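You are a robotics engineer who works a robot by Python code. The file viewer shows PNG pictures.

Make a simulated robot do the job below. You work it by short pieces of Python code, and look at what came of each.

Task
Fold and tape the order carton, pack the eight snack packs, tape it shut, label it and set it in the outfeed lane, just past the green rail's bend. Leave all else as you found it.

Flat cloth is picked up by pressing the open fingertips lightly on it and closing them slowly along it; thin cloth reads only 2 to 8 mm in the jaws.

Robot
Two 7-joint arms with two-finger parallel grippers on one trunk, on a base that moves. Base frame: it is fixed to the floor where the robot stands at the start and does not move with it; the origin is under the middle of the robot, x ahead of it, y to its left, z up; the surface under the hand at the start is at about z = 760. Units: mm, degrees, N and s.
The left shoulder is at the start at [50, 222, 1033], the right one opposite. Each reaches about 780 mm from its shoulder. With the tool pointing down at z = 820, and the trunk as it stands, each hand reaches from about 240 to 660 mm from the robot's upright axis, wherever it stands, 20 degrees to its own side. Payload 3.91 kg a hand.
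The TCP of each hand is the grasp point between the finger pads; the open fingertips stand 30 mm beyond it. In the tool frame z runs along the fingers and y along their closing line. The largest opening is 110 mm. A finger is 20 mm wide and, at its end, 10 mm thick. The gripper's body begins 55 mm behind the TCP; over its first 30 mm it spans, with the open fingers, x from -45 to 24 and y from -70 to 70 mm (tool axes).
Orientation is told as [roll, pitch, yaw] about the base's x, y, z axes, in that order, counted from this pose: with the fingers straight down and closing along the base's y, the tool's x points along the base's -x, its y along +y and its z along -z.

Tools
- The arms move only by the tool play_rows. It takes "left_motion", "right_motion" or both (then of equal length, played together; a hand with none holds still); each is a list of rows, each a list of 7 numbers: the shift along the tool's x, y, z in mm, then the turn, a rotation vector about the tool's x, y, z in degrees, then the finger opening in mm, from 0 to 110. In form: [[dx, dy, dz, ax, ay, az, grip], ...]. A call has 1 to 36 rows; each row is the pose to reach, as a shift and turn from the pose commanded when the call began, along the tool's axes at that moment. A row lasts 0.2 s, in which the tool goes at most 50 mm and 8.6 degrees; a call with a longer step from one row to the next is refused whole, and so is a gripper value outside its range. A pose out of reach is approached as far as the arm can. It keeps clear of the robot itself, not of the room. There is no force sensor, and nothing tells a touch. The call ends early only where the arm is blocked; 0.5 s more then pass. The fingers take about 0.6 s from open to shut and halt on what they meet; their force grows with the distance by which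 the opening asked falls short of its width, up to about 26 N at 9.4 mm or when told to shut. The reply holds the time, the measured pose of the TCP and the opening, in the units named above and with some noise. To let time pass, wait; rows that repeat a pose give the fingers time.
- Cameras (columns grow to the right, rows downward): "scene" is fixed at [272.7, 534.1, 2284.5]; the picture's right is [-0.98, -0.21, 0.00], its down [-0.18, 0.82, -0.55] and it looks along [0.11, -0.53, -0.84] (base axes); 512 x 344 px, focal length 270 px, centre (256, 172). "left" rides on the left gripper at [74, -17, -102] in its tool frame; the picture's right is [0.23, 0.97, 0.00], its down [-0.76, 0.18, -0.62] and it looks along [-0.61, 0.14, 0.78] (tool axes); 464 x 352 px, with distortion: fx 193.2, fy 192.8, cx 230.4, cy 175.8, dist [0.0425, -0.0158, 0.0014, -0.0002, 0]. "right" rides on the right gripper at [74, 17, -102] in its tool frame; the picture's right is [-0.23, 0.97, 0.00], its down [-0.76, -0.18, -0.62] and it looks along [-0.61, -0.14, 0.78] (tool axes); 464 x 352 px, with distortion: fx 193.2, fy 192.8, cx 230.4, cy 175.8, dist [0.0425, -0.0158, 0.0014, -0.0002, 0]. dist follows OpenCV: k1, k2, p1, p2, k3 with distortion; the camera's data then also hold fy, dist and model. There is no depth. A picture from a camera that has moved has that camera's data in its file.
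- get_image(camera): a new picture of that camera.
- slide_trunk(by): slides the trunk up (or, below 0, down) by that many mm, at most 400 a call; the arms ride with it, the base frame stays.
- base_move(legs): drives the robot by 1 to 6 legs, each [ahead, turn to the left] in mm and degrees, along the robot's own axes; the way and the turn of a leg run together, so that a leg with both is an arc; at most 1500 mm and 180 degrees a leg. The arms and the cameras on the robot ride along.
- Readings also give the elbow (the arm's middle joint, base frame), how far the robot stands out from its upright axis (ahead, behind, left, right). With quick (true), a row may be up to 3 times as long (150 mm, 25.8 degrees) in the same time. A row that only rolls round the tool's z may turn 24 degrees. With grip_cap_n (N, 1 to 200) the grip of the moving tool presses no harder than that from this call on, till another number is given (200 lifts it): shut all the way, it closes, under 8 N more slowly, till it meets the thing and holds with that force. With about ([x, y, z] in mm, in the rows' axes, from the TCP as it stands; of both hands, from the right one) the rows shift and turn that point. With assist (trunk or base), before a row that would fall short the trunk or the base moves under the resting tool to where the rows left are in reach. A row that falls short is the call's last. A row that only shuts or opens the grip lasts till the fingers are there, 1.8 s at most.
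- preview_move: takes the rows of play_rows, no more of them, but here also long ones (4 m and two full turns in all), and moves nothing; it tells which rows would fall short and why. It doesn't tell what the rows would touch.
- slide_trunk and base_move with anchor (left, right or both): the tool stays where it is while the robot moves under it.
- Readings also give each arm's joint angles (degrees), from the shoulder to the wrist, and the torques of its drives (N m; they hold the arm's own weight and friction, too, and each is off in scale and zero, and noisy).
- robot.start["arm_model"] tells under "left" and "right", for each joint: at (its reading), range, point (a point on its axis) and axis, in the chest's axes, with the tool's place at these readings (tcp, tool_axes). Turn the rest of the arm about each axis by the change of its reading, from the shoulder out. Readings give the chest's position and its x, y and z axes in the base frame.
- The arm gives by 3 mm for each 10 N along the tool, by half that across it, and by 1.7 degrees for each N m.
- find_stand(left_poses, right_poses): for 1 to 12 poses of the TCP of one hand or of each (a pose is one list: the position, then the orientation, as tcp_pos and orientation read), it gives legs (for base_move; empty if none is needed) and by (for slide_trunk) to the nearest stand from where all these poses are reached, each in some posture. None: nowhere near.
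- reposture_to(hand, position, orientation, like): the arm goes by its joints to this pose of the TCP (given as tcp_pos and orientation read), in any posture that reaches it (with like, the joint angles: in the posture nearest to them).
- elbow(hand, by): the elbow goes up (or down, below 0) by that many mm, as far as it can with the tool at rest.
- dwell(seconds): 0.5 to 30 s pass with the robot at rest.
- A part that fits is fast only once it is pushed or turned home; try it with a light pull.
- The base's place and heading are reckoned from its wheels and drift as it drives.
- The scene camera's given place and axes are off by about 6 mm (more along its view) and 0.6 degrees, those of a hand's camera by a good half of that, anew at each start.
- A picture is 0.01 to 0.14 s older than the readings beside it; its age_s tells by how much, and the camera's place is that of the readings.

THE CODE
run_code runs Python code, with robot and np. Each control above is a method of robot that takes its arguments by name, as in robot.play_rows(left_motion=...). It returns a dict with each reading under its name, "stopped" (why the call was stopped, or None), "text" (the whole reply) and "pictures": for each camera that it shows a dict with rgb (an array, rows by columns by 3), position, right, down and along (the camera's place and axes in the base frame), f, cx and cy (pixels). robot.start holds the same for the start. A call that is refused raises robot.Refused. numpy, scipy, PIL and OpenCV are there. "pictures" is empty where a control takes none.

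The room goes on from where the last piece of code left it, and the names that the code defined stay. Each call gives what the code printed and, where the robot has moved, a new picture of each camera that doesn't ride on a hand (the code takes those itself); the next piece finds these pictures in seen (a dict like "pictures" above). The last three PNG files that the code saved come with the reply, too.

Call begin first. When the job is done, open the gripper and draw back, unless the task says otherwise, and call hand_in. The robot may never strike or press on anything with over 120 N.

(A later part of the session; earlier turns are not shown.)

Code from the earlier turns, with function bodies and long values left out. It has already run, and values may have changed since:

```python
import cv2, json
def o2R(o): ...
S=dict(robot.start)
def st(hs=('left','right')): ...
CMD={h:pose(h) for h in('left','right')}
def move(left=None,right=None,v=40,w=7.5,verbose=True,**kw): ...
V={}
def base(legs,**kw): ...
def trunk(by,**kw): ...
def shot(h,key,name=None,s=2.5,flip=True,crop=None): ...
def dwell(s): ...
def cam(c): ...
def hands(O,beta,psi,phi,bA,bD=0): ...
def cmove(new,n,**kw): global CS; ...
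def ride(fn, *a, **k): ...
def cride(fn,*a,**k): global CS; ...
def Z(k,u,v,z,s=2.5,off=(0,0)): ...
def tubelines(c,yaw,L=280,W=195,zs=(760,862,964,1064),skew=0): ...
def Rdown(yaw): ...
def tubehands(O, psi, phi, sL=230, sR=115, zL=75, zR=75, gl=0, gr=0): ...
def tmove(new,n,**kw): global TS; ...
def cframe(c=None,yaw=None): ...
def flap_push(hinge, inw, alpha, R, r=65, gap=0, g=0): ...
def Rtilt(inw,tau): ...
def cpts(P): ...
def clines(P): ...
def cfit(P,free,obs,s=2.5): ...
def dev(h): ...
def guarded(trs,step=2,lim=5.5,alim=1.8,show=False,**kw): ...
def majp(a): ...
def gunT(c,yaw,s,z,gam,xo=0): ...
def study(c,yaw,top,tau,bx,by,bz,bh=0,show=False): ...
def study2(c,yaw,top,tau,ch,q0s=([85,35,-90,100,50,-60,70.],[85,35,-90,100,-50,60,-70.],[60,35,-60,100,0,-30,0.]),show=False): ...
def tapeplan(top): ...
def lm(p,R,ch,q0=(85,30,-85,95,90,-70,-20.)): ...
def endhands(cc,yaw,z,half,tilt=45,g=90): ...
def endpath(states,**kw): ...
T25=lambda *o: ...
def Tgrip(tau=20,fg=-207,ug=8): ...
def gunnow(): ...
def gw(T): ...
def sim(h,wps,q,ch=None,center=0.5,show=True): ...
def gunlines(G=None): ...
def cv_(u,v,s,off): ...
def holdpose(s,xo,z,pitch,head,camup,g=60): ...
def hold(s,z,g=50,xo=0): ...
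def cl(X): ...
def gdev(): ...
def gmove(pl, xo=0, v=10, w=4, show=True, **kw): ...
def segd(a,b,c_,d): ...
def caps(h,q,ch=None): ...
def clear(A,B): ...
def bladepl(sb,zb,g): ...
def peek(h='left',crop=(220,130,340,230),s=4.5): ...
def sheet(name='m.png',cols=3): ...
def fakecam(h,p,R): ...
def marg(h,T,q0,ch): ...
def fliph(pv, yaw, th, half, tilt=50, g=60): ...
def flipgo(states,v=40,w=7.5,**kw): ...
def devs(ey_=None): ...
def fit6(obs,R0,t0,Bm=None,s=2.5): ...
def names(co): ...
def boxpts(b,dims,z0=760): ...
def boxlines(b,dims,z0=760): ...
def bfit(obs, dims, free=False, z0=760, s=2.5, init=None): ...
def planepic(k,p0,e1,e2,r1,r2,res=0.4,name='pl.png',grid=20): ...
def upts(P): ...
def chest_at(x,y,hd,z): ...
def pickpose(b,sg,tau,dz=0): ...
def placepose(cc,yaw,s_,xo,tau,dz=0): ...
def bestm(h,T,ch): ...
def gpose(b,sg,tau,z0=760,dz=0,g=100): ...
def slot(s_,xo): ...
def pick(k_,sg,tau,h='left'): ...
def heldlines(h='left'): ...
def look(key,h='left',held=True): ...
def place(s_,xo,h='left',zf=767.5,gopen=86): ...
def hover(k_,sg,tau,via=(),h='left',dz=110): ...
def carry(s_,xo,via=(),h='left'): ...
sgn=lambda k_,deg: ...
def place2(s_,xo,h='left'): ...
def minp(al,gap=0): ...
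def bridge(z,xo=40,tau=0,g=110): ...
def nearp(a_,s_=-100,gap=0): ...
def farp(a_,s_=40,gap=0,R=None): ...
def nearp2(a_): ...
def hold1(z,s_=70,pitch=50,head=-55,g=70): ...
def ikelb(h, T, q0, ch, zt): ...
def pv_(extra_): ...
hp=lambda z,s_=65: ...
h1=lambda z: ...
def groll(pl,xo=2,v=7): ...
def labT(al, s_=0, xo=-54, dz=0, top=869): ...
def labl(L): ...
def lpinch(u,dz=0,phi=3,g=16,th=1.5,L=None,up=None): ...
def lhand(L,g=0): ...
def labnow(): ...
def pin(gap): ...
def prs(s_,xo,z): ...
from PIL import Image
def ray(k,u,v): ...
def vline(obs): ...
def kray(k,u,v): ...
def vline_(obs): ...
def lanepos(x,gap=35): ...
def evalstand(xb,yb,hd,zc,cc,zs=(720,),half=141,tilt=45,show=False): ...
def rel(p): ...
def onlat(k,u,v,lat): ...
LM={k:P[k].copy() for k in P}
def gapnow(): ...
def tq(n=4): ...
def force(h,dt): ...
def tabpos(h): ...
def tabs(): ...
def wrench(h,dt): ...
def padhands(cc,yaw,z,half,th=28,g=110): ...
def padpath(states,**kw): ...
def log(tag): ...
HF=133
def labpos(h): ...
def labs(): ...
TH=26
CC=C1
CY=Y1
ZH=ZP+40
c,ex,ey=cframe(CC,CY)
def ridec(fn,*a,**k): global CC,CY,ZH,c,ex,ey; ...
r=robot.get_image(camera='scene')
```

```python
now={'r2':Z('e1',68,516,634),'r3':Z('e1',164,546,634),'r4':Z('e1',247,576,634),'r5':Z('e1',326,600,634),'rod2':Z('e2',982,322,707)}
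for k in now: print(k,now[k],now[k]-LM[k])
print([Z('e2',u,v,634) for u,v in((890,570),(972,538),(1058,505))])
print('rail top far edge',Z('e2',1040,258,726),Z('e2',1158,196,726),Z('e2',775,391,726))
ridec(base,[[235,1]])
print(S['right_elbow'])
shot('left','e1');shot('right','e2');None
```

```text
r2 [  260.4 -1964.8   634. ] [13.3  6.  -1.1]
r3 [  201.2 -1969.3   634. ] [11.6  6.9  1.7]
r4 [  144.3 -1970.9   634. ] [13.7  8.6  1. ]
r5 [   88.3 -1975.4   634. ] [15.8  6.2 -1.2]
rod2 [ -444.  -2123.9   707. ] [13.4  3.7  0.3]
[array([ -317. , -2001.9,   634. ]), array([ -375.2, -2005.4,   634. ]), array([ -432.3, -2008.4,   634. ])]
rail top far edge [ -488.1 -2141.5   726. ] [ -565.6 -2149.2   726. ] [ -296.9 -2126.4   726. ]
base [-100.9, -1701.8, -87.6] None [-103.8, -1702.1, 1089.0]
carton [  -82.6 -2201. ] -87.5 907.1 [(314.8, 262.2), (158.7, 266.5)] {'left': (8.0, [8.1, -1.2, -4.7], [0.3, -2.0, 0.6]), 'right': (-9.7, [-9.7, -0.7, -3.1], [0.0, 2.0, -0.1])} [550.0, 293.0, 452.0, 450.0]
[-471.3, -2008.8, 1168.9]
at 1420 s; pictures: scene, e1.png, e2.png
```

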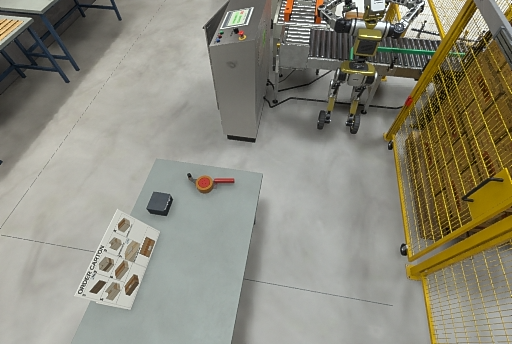

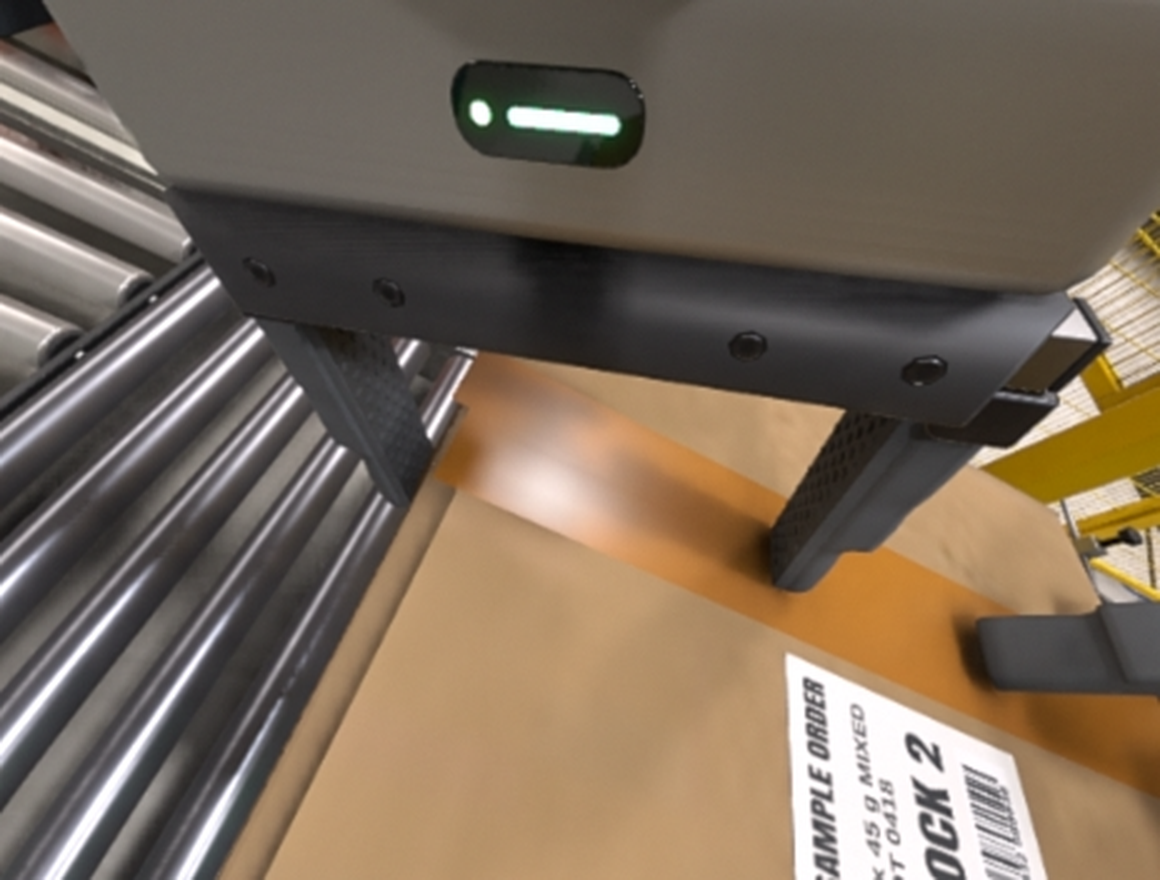

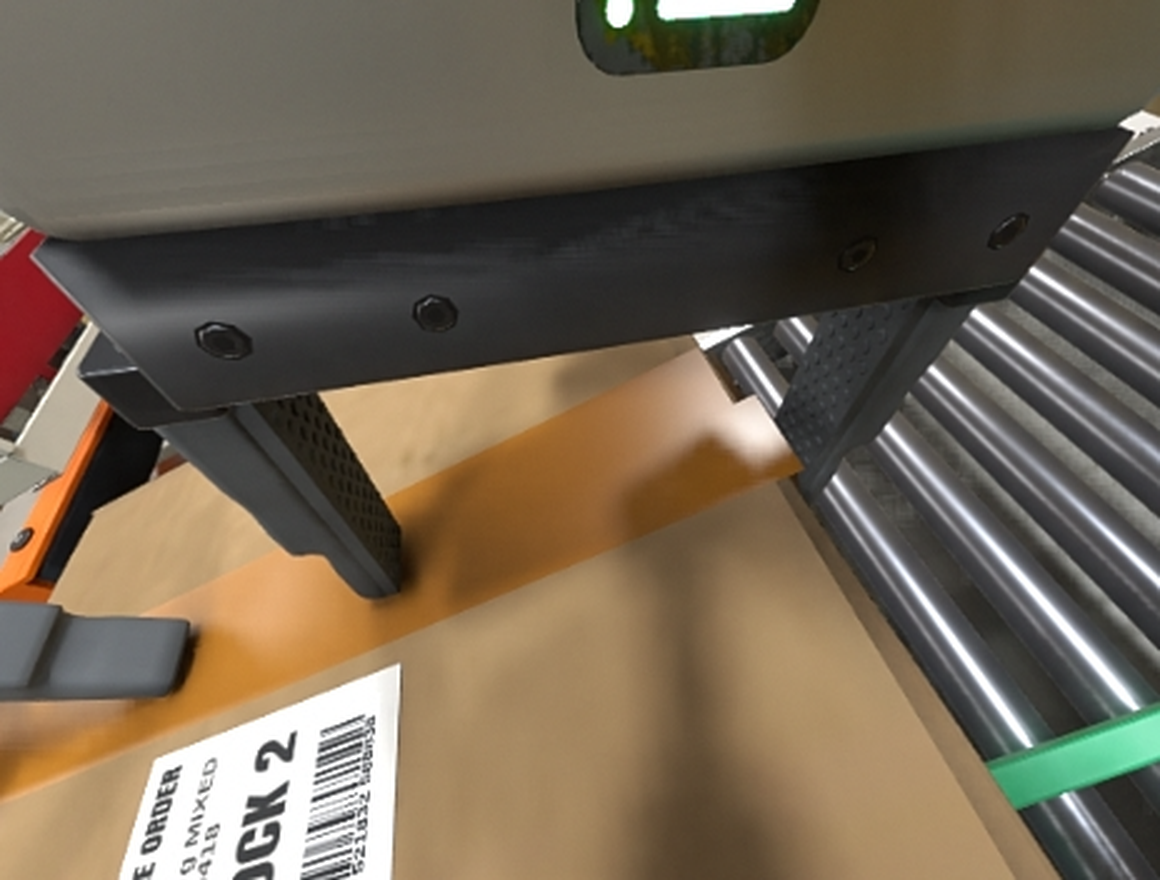

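```python
print('rail far edge',Z('e2',987,762,726),Z('e2',1158,704,726),'near edge',Z('e2',1000,785,726),Z('e2',1158,730,726))
print('far frame inner',Z('e2',705,350,648),Z('e2',748,327,648),Z('e2',1120,160,648),Z('e1',472,357,648))
LY=-86.3
TGT=np.array([-285.,-2272.])
for zc in (1089,1000,960):
    ch=chest_at(-101,-1702,-87.6,zc);print(zc)
    for i_,h in enumerate(('left','right')):
        zz=zc-182
        sim(h,[padhands(cc_,LY,z,HF,TH)[i_] for cc_,z in (((-83,-2260),zz),((-180,-2266),min(zz,760)),(TGT,745),(TGT,720))]+[padhands(TGT,LY,720,160,TH)[i_],padhands(TGT,LY,810,165,TH)[i_]],S[h+'_joint angles'],ch)
```

```text
rail far edge [ -270.9 -2125.4   726. ] [ -344.5 -2131.4   726. ] near edge [ -270.7 -2116.6   726. ] [ -337.9 -2122.7   726. ]
far frame inner [ -254.4 -2500.7   648. ] [ -303.2 -2505.4   648. ] [ -637.6 -2503.7   648. ] [  114.3 -2474.6   648. ]
1089
[   13. -2254.   958.] [ 84.  27. -72.  69.  99. -85.  43.] elb [  253. -2013.  1069.] 30
[  -84. -2260.   811.] [ 71.  11. -76.  57.  88. -70.  41.] elb [  174. -2025.   997.] 34
[ -189. -2266.   796.] [ 72. -12. -73.  30.  84. -68.  36.] elb [   55. -2023.  1004.] 11
[ -189. -2266.   771.] [ 69. -15. -69.  23.  81. -66.  31.] elb [   39. -2016.   996.] 8
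[ -162. -2264.   771.] [ 67.  -7. -68.  35.  78. -68.  35.] elb [   79. -2020.   980.] 16
[ -157. -2264.   861.] [ 74.  -2. -66.  48.  80. -77.  45.] elb [  106. -2034.  1012.] 21
[ -179. -2266.   958.] [ 98.  28. -96.  66. 118. -75.  34.] elb [ -433. -2039.  1123.] 40
[ -276. -2272.   811.] [ 77.  36. -88.  61. 109. -71.  17.] elb [ -470. -2016.  1034.] 44
[ -381. -2278.   796.] [ 72.  40. -79.  47. 107. -79.   0.] elb [ -488. -2001.  1018.] 36
[ -381. -2278.   771.] [ 67.  38. -72.  44. 102. -79.  -2.] elb [ -478. -2001.  1000.] 36
[ -408. -2280.   771.] [ 67.  37. -67.  37.  98. -83.  -7.] elb [ -475. -2002.   997.] 32
[ -413. -2280.   861.] [ 73.  42. -64.  47.  97. -91.   1.] elb [ -498. -1997.  1030.] 24
1000
[   13. -2254.   869.] [ 84.  27. -72.  69.  99. -85.  43.] elb [  253. -2013.   980.] 30
[  -84. -2260.   811.] [ 80.  13. -74.  61.  92. -78.  47.] elb [  183. -2034.   952.] 36
[ -189. -2266.   796.] [ 80.  -8. -73.  40.  88. -75.  45.] elb [   77. -2037.   954.] 15
[ -189. -2266.   771.] [ 77.  -8. -71.  38.  85. -74.  43.] elb [   73. -2033.   940.] 15
[ -162. -2264.   771.] [ 75.  -2. -70.  46.  83. -75.  45.] elb [  104. -2035.   930.] 21
[ -157. -2264.   861.] [ 84.  -1. -67.  49.  87. -83.  49.] elb [  110. -2043.   974.] 22
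[ -179. -2266.   869.] [ 98.  28. -96.  66. 118. -75.  34.] elb [ -433. -2039.  1034.] 40
[ -276. -2272.   811.] [ 87.  39. -87.  65. 111. -79.  23.] elb [ -481. -2016.   986.] 36
[ -381. -2278.   796.] [ 81.  44. -80.  54. 108. -86.   7.] elb [ -504. -1998.   970.] 29
[ -381. -2278.   771.] [ 77.  43. -75.  53. 104. -86.   6.] elb [ -500. -1997.   951.] 29
[ -408. -2280.   771.] [ 75.  43. -70.  48. 102. -89.   2.] elb [ -500. -1997.   948.] 26
[ -413. -2280.   861.] [ 84.  43. -68.  48. 101. -99.   6.] elb [ -502. -2001.   984.] 16
960
[   13. -2254.   829.] [ 84.  27. -72.  69.  99. -85.  43.] elb [  253. -2013.   940.] 30
[  -84. -2260.   811.] [ 84.  13. -73.  61.  94. -81.  48.] elb [  183. -2037.   933.] 34
[ -189. -2266.   796.] [ 84.  -7. -72.  41.  90. -78.  47.] elb [   78. -2040.   936.] 16
[ -189. -2266.   771.] [ 81.  -8. -71.  40.  87. -77.  46.] elb [   77. -2038.   920.] 15
[ -162. -2264.   771.] [ 79.  -2. -70.  48.  86. -78.  47.] elb [  107. -2040.   912.] 21
[ -157. -2264.   861.] [ 88.  -2. -66.  47.  89. -86.  49.] elb [  105. -2043.   959.] 21
[ -179. -2266.   829.] [ 98.  28. -96.  66. 118. -75.  34.] elb [ -433. -2039.   994.] 40
[ -276. -2272.   811.] [ 91.  39. -87.  65. 113. -82.  24.] elb [ -481. -2016.   964.] 33
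[ -381. -2278.   796.] [ 86.  44. -80.  55. 109. -90.   9.] elb [ -505. -1998.   948.] 25
[ -381. -2278.   771.] [ 81.  44. -75.  54. 106. -89.   9.] elb [ -504. -1998.   930.] 26
[ -408. -2280.   771.] [ 80.  44. -71.  49. 103. -92.   4.] elb [ -504. -1997.   926.] 23
[ -413. -2280.   861.] [  89.   42.  -69.   46.  102. -103.    7.] elb [ -497. -2005.   965.] 12
at 1420 s; pictures: none, as the robot has not moved
```

```python
def cmove(cc1,y1,z1,n=6,v=12,w=1.5,half=None):
    global CC,CY,ZH,c,ex,ey
    cc1=np.array(cc1,float)
    padpath([(CC+(cc1-CC)*t,CY+(y1-CY)*t,ZH+(z1-ZH)*t,HF if half is None else half,TH) for t in np.linspace(0,1,n+1)[1:]],v=v,w=w,verbose=False)
    CC=cc1;CY=y1;ZH=z1;c,ex,ey=cframe(CC,CY)
    print('carton',CC.round(1),round(CY,1),round(ZH,1),labs(),devs(),'elb',S['right_elbow'],'q',np.round(S['left_joint angles']),np.round(S['right_joint angles']))
cmove((-85,-2270),-85,ZH-20)
ridec(base,[[0,-4]])
ridec(trunk,-70)
TGT=np.array([-287.,-2280.])
cmove(((CC+TGT)/2),(CY+LY)/2,ZH)
cmove(TGT,LY,ZH)
shot('left','e1');shot('right','e2');None
```

```text
carton [  -85. -2270.] -85 887.1 [(314.7, 262.7), (159.7, 267.5)] {'left': (8.6, [8.7, -0.5, -4.3], [0.3, -1.9, 0.2]), 'right': (-9.4, [-9.4, -1.3, -2.6], [0.3, 1.7, 0.0])} elb [-414.4, -2041.2, 1134.8] q [ 84.  26. -74.  66.  98. -83.  41.] [ 101.   24. -108.   59.  128.  -73.   25.]
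base [-103.2, -1703.1, -91.5] None [-104.2, -1701.6, 1089.0]
carton [ -126.5 -2269.6] -89.1 886.6 [(315.2, 262.7), (159.3, 266.8)] {'left': (7.8, [7.8, -1.0, -4.1], [0.1, -1.8, 0.4]), 'right': (-8.6, [-8.6, -0.8, -2.8], [0.4, 1.6, 0.1])} [625.0, 293.0, 406.0, 398.0]
trunk [-103.3, -1700.9, 1020.9] None [-261.0, 222.0]
carton [ -125.5 -2269.1] -89.0 816.9 [(315.0, 263.2), (159.3, 267.2)] {'left': (8.3, [8.4, -0.6, -4.4], [0.0, -1.8, 0.5]), 'right': (-9.2, [-9.2, -1.2, -2.5], [0.3, 1.6, -0.2])} [626.0, 293.0, 406.0, 397.0]
carton [ -206.3 -2274.6] -87.6 816.9 [(314.8, 263.2), (159.5, 268.0)] {'left': (8.6, [8.7, -1.2, -4.5], [0.4, -2.0, 0.5]), 'right': (-8.6, [-8.6, -0.9, -2.7], [0.2, 1.5, -0.6])} elb [-469.8, -2004.1, 1059.2] q [ 84.  14. -74.  58.  94. -81.  47.] [  99.   30. -106.   53.  127.  -79.   15.]
carton [ -287. -2280.] -86.3 816.9 [(314.7, 262.7), (159.3, 266.8)] {'left': (9.1, [9.2, -1.6, -5.0], [0.2, -1.8, 0.3]), 'right': (-10.2, [-10.1, -1.2, -2.7], [0.3, 1.5, -0.4])} elb [-473.3, -2005.8, 1050.6] q [ 87.  -1. -76.  43.  94. -79.  48.] [  98.   31. -107.   38.  129.  -87.   -0.]
at 1431 s; pictures: scene, e1.png, e2.png
```

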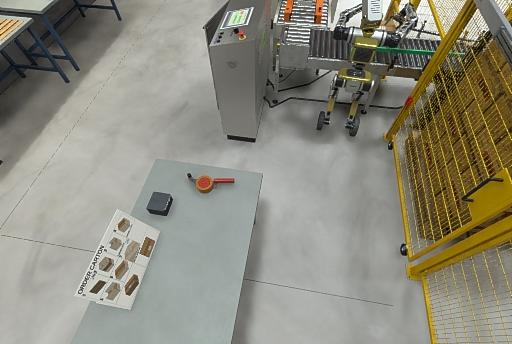

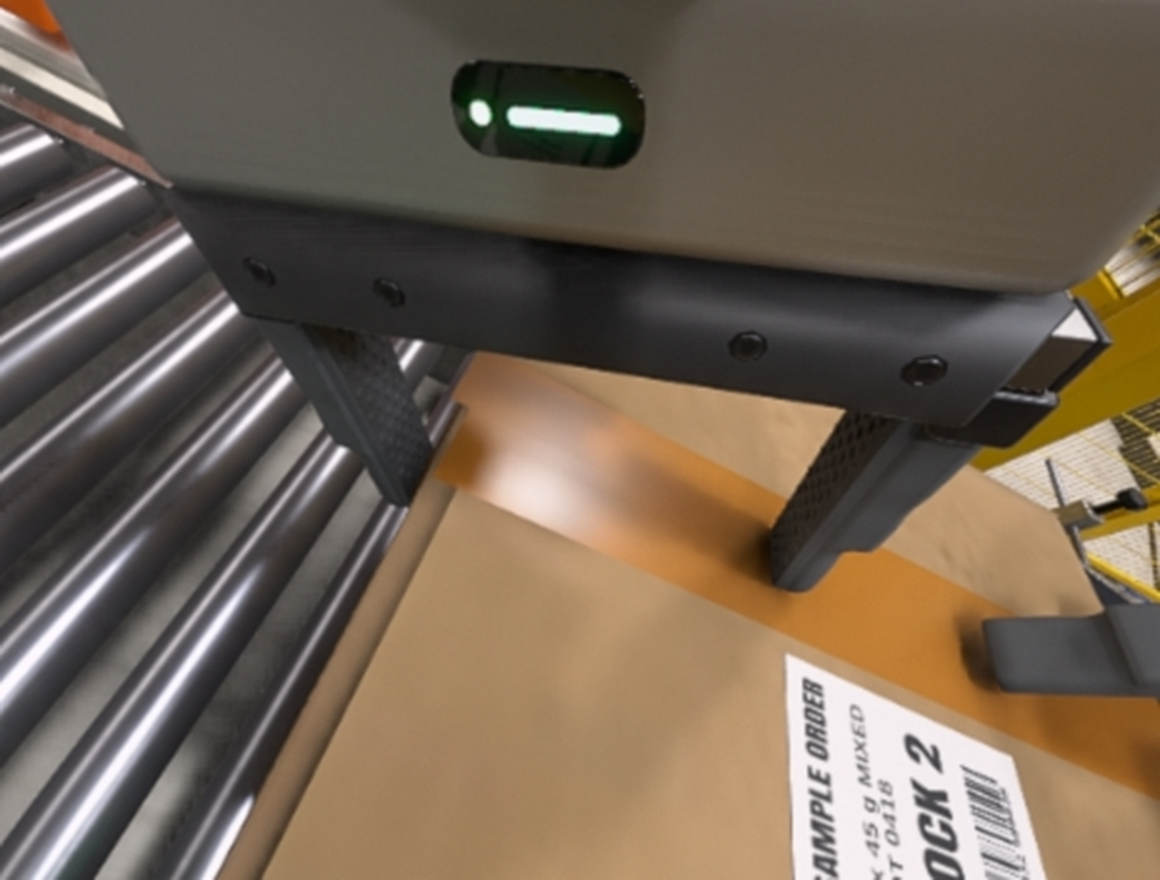

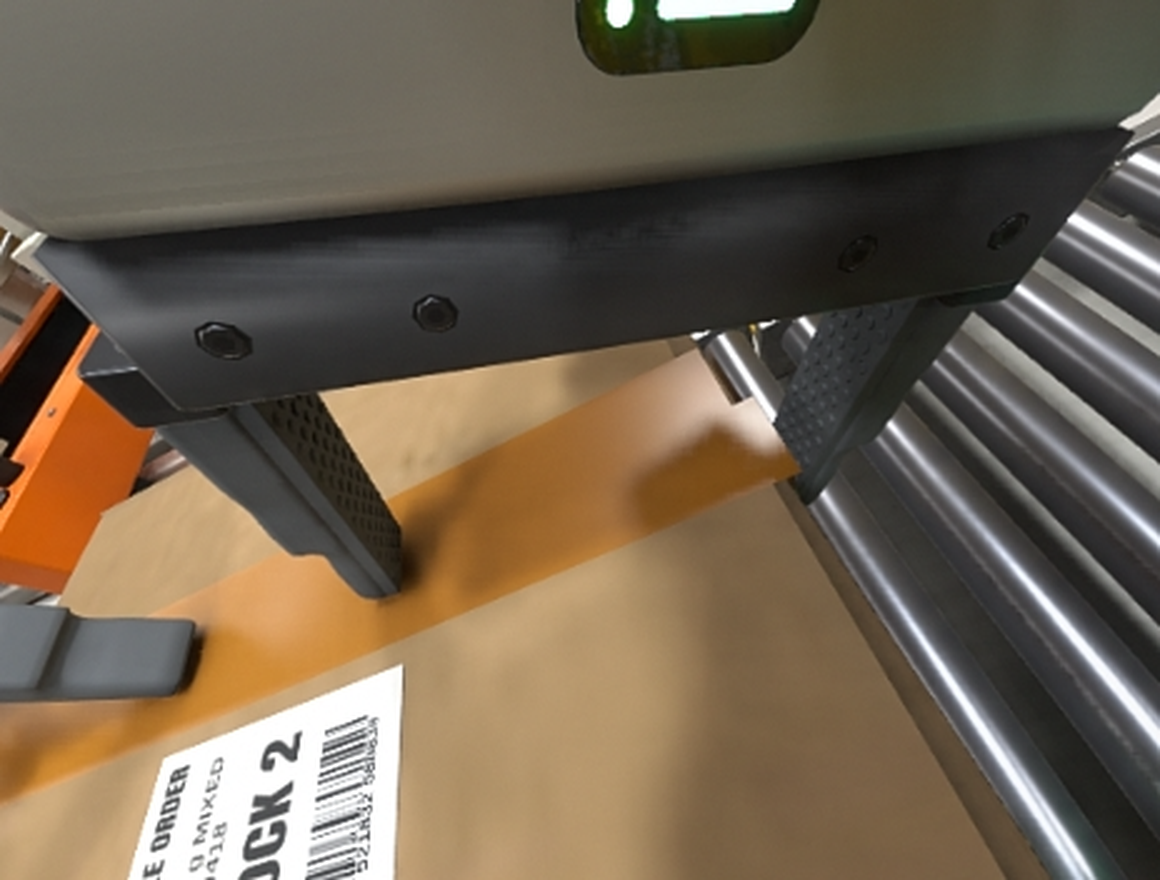

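```python
ridec(trunk,-45)
cmove(CC,CY,742,n=3,v=8)
t_free=tq(3);log(742)
for z in (736,731,727,723,719,716):
    padpath([(CC,CY,z,HF,TH)],v=3,verbose=False);ZH=z;dwell(0.5);log(z);print('   ',labs())
    fz=[force(h,np.array(S[h+'_joint torques'])-t_free[h])[0][2] for h in CMD]
    if sum(fz)<-9: break
```

```text
trunk [-104.3, -1700.6, 975.7] None [-216.0, 267.0]
carton [ -286.9 -2278.8] -86.3 772.3 [(314.7, 262.7), (159.3, 266.7)] {'left': (8.6, [8.8, -1.7, -6.0], [0.2, -1.8, 0.3]), 'right': (-9.7, [-9.7, -1.1, -1.7], [0.2, 1.6, -0.6])} [643.0, 293.0, 293.0, 426.0]
carton [ -286.9 -2278.8] -86.3 742 [(314.7, 262.7), (159.3, 266.2)] {'left': (7.3, [7.5, -2.4, -5.5], [0.3, -1.8, 0.3]), 'right': (-10.0, [-9.9, -2.4, -2.2], [0.2, 1.6, -0.5])} elb [-472.7, -2004.4, 987.2] q [ 83.  -1. -77.  43.  92. -76.  47.] [  94.   32. -106.   38.  128.  -84.   -1.]
742 ('l', [-0.2, -0.0, 0.1], [7.6, -2.3, -5.7], [0.3, -1.8, 0.3], 109.9) ('r', [0.1, 0.1, -0.2], [-9.8, -2.4, -2.3], [0.2, 1.6, -0.5], 110.1)
736 ('l', [-0.1, 0.0, -0.1], [8.4, -1.3, -4.9], [0.3, -1.8, 0.2], 109.9) ('r', [-0.3, 0.1, -0.4], [-9.1, -2.4, -3.5], [0.1, 1.5, -0.4], 110.1)
    [(314.7, 262.7), (159.3, 266.2)]
731 ('l', [-0.7, 0.3, 0.4], [8.5, -1.5, -5.5], [0.2, -1.8, 0.3], 109.9) ('r', [-0.1, 0.3, 0.0], [-9.8, -1.6, -3.5], [0.3, 1.6, -0.4], 110.1)
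    [(314.7, 262.7), (159.3, 266.7)]
727 ('l', [-0.8, 0.1, -0.1], [8.7, -2.5, -5.2], [0.3, -1.7, 0.2], 109.9) ('r', [-0.2, 1.2, 0.3], [-8.9, -1.8, -2.8], [0.3, 1.6, -0.4], 110.1)
    [(314.5, 262.5), (159.3, 266.7)]
723 ('l', [-0.6, 0.2, 0.1], [8.4, -0.5, -4.8], [0.2, -1.7, 0.1], 109.9) ('r', [-0.6, 0.8, -0.7], [-10.1, -1.1, -1.0], [0.3, 1.6, -0.5], 110.1)
    [(314.7, 262.7), (159.3, 267.2)]
719 ('l', [0.0, 0.8, -1.6], [7.4, -2.7, -3.6], [0.0, -1.9, 0.3], 109.9) ('r', [-0.2, 0.7, -0.9], [-8.8, -1.6, -1.9], [0.3, 1.6, -0.5], 110.1)
    [(313.7, 264.8), (160.3, 269.8)]
716 ('l', [1.4, 1.5, -5.3], [7.4, -2.6, -0.7], [-0.1, -1.9, 0.3], 109.8) ('r', [0.1, -0.2, -4.2], [-8.6, -1.4, 0.9], [-0.0, 1.9, -0.3], 110.1)
    [(313.7, 264.7), (160.3, 268.8)]
at 1443 s; pictures: scene
```

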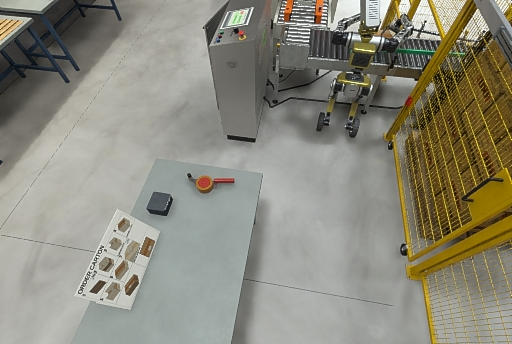

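```python
padpath([(CC,CY,717,137,27),(CC,CY,717,142,28),(CC,CY,718,148,29)],v=2,w=1,verbose=False);log('rel')
padpath([(CC,CY,726,160,29)],v=4,verbose=False);log('off')
shot('left','e1');shot('right','e2')
padpath([(CC,CY,800,165,28)],v=15,verbose=False)
dwell(1)
shot('right','e4');print(S['right_elbow']);st()
```

```text
rel ('l', [26.9, 9.0, 1.1], [-1.4, 0.7, -3.1], [-0.1, -0.2, -0.4], 109.8) ('r', [-19.0, 1.4, -1.7], [1.3, -0.2, -0.7], [0.2, -0.3, -0.2], 108.0)
off ('l', [25.9, 8.5, 1.7], [-0.9, 1.2, -2.6], [-0.1, -0.2, -0.4], 109.8) ('r', [-18.9, 2.2, -1.9], [0.7, -1.4, 1.1], [0.2, -0.2, -0.1], 108.0)
[-464.5, -2009.7, 1005.2]
left [-158.3, -2270.0, 849.3] [-28.2, 0.1, -86.5] w 109.8 q [86.8, 6.2, -73.1, 52.4, 95.5, -79.4, 49.5]
right [-417.2, -2287.8, 851.1] [28.2, -0.2, -86.1] w 108.0 q [96.8, 29.3, -100.5, 26.5, 127.1, -95.8, -6.7]
at 1449 s; pictures: scene, e1.png, e2.png, e4.png
```

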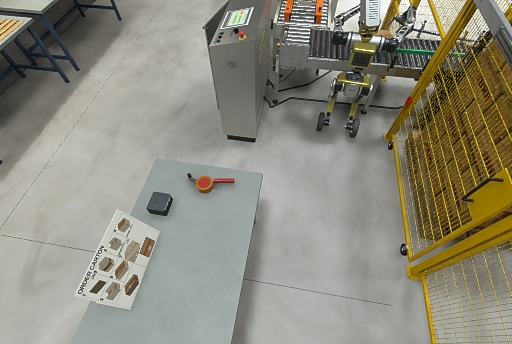

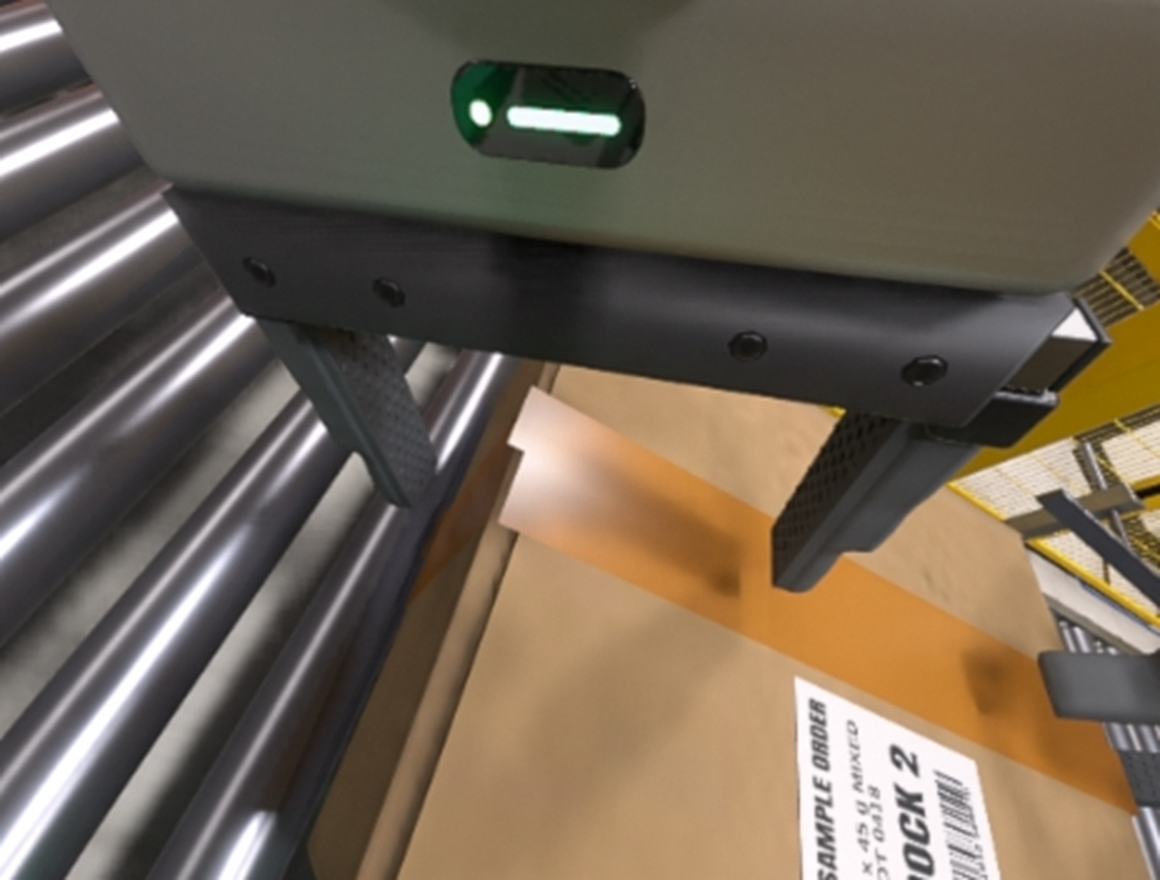

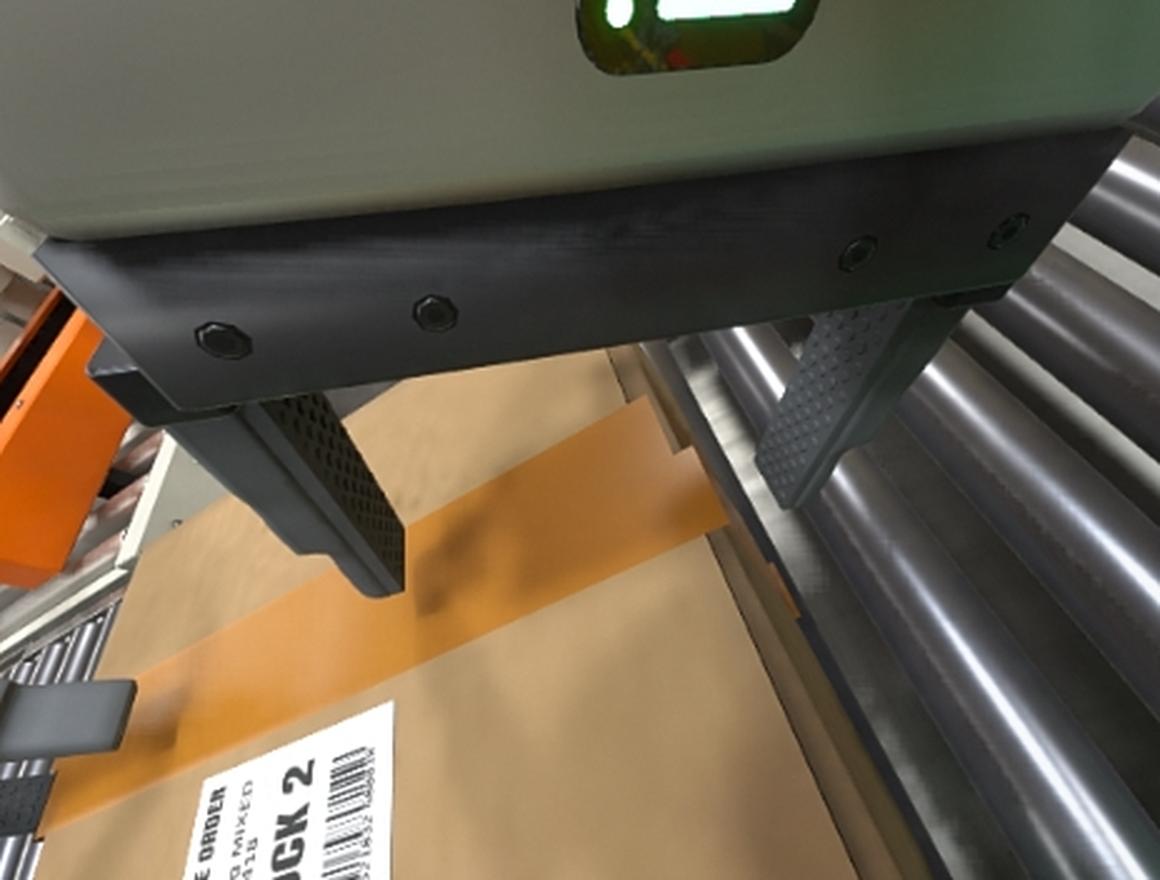

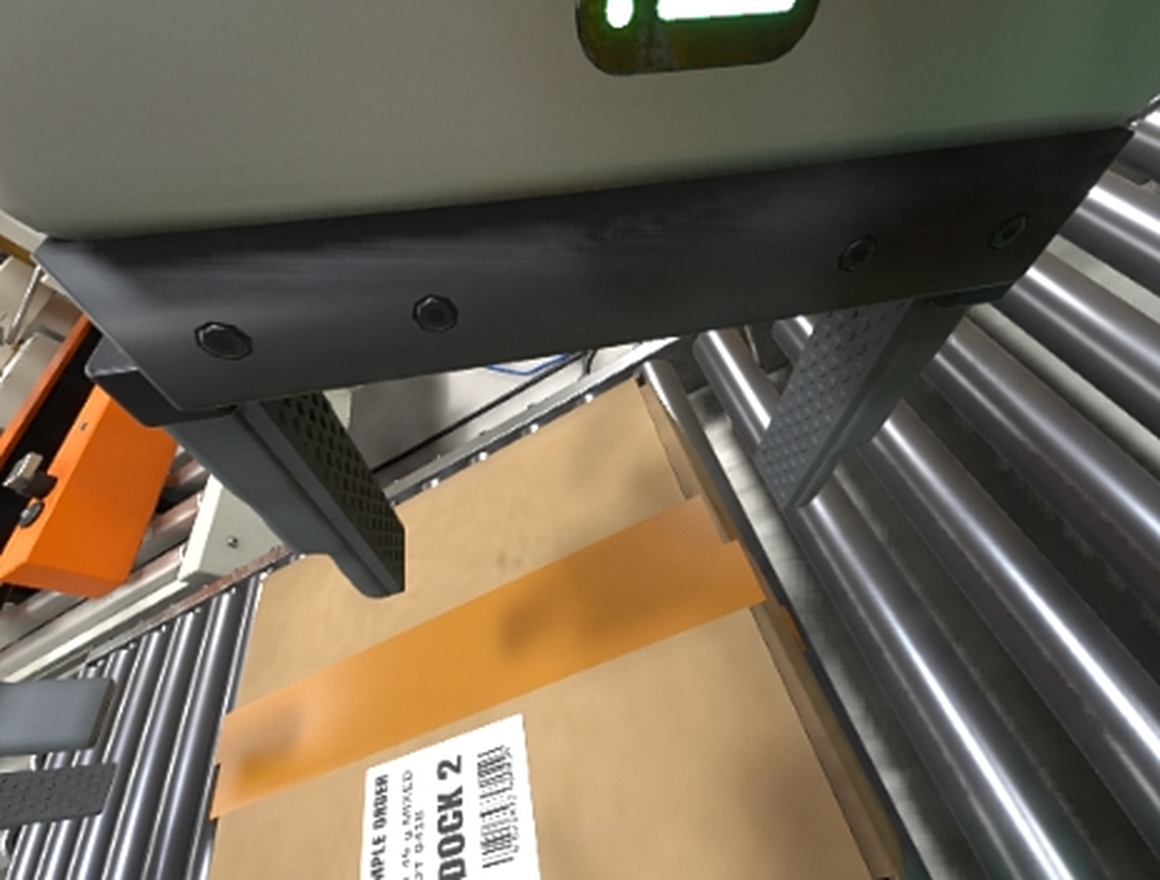

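```python
padpath([(CC+np.array([50,25]),CY,850,165,24)],v=20,verbose=False)
trunk(130)
base([[-220,0]])
print(S['right_elbow'],S['stands out']);st()
move(left=[(np.array([-20,-2000,1050.]),o2R([0,-15,-120]),110)],right=[(np.array([-300,-1980,1050.]),o2R([0,-15,-85]),110)],v=30)
print(S['right_elbow'],S['stands out'])
shot('left','z1');shot('right','z2');None
```

```text
trunk [-102.7, -1699.8, 1104.2] None [-346.0, 137.0]
base [-97.9, -1483.8, -91.6] None [-96.7, -1484.1, 1103.4]
[-479.1, -1771.9, 1175.1] [621.0, 293.0, 352.0, 440.0]
left [-103.2, -2029.5, 1026.4] [-23.9, 0.1, -86.4] w 109.8 q [92.0, 15.0, -73.0, 64.5, 98.0, -86.9, 55.7]
right [-355.9, -2046.7, 1029.3] [24.3, 0.1, -86.0] w 108.0 q [107.5, 34.6, -106.2, 50.7, 128.8, -90.3, 10.3]
left at [  -20.3 -2000.7  1050.9] o [  -0.1  -15.1 -120.1] w 109.8 err [-0.3 -0.7  0.9] 0.2deg q [ 98  28 -76  87  88 -95  30]
right at [ -300.2 -1980.2  1050.5] o [  0.1 -15.2 -85. ] w 108.0 err [-0.2 -0.2  0.5] 0.2deg q [ 125   40 -114   96  106  -77   44]
[-505.7, -1725.5, 1235.7] [560.0, 293.0, 412.0, 473.0]
at 1456 s; pictures: scene, z1.png, z2.png
```

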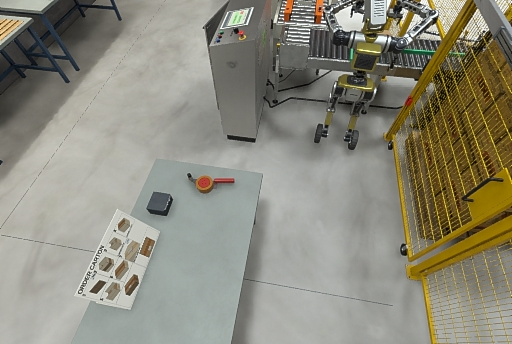

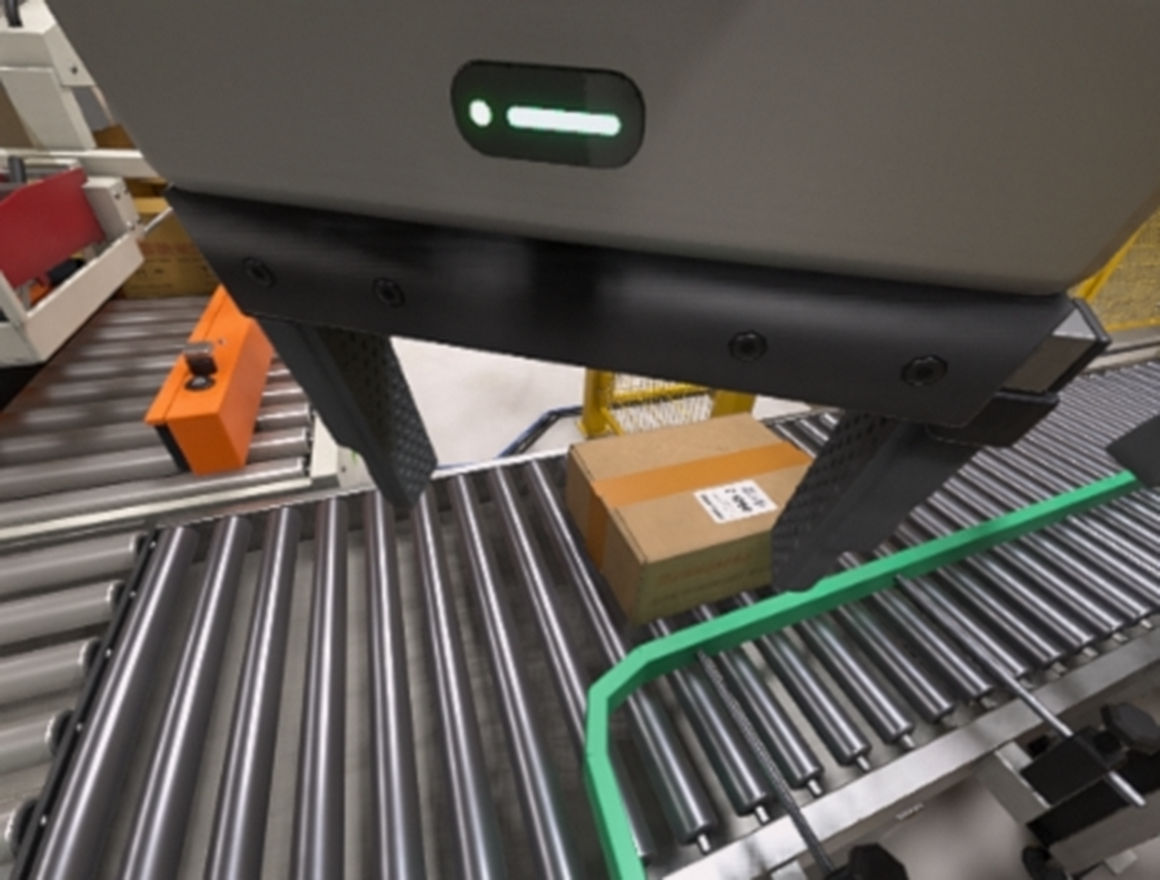

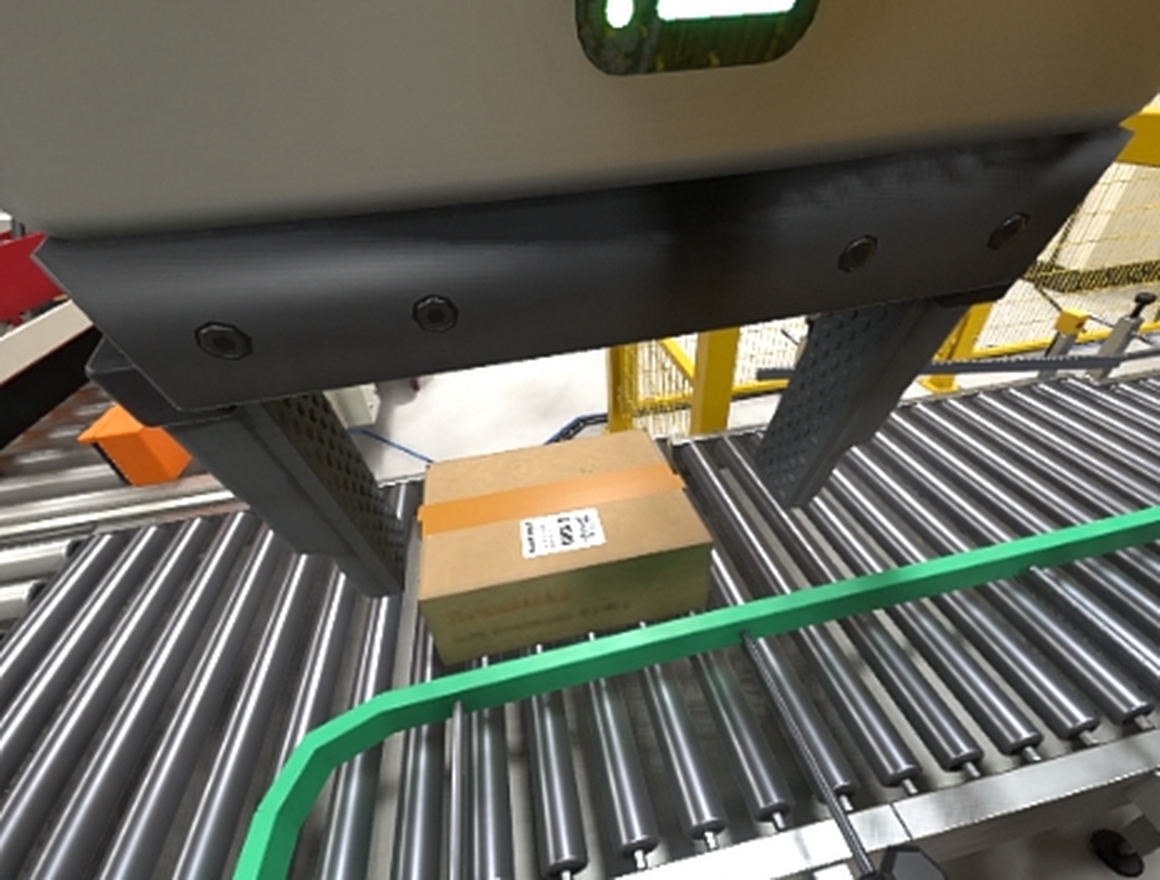

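```python
cs=[Z('z2',u,v,759) for u,v in((418,602),(711,545),(645,431),(428,464))];print(np.round(cs),np.mean(cs,0))
print('bend end',Z('z2',380,695,726),'bend mid',Z('z2',305,737,726),'rail',Z('z2',700,614,726))
a_=np.asarray(cam('right')['rgb']).astype(float)
dwell(10)
b_=np.asarray(cam('right')['rgb']).astype(float)
sl=(slice(352-270,352-165),slice(464-290,464-160))
print('shift px',cv2.phaseCorrelate(a_[sl].mean(2),b_[sl].mean(2)))
base([[-350,0]])
move(left=[(np.array([150,-1560,1100.]),o2R([0,-35,-115]),110)],right=[(np.array([-180,-1600,1100.]),o2R([0,-35,-95]),110)],v=30)
print(S['right_elbow'],S['stands out'])
shot('left','z1')
r=robot.get_image(camera='scene');Image.fromarray(np.asarray(r['pictures']['scene']['rgb']).astype('uint8')).resize((1536,1032),Image.LANCZOS).save('scene.png')
Image.fromarray(np.asarray(robot.start['pictures']['scene']['rgb']).astype('uint8')).resize((1536,1032),Image.LANCZOS).save('start.png')
```

```text
[[ -154. -2173.   759.]
 [ -430. -2189.   759.]
 [ -413. -2387.   759.]
 [ -137. -2376.   759.]] [ -283.7 -2281.4   759. ]
bend end [ -124.1 -2112.6   726. ] bend mid [  -72.4 -2089.4   726. ] rail [ -405.2 -2139.5   726. ]
shift px ((0.11037091139411359, 0.23698478360478248), 1.0113930804269975)
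base [-86.7, -1136.4, -91.6] None [-86.7, -1134.9, 1103.6]
left at [  149.4 -1557.3  1100.9] o [   0.3  -35.1 -115. ] w 109.8 err [-0.6  2.7  0.9] 0.3deg q [ 95  70 -62 123  92 -86  30]
right at [ -180.5 -1597.3  1100.2] o [  0.  -34.9 -95. ] w 108.0 err [-0.5  2.7  0.2] 0.1deg q [ 134   27 -111  109   93  -74   83]
[-433.8, -1373.1, 1290.6] [495.0, 293.0, 564.0, 405.0]
at 1470 s; pictures: scene, z1.png, scene.png, start.png
```

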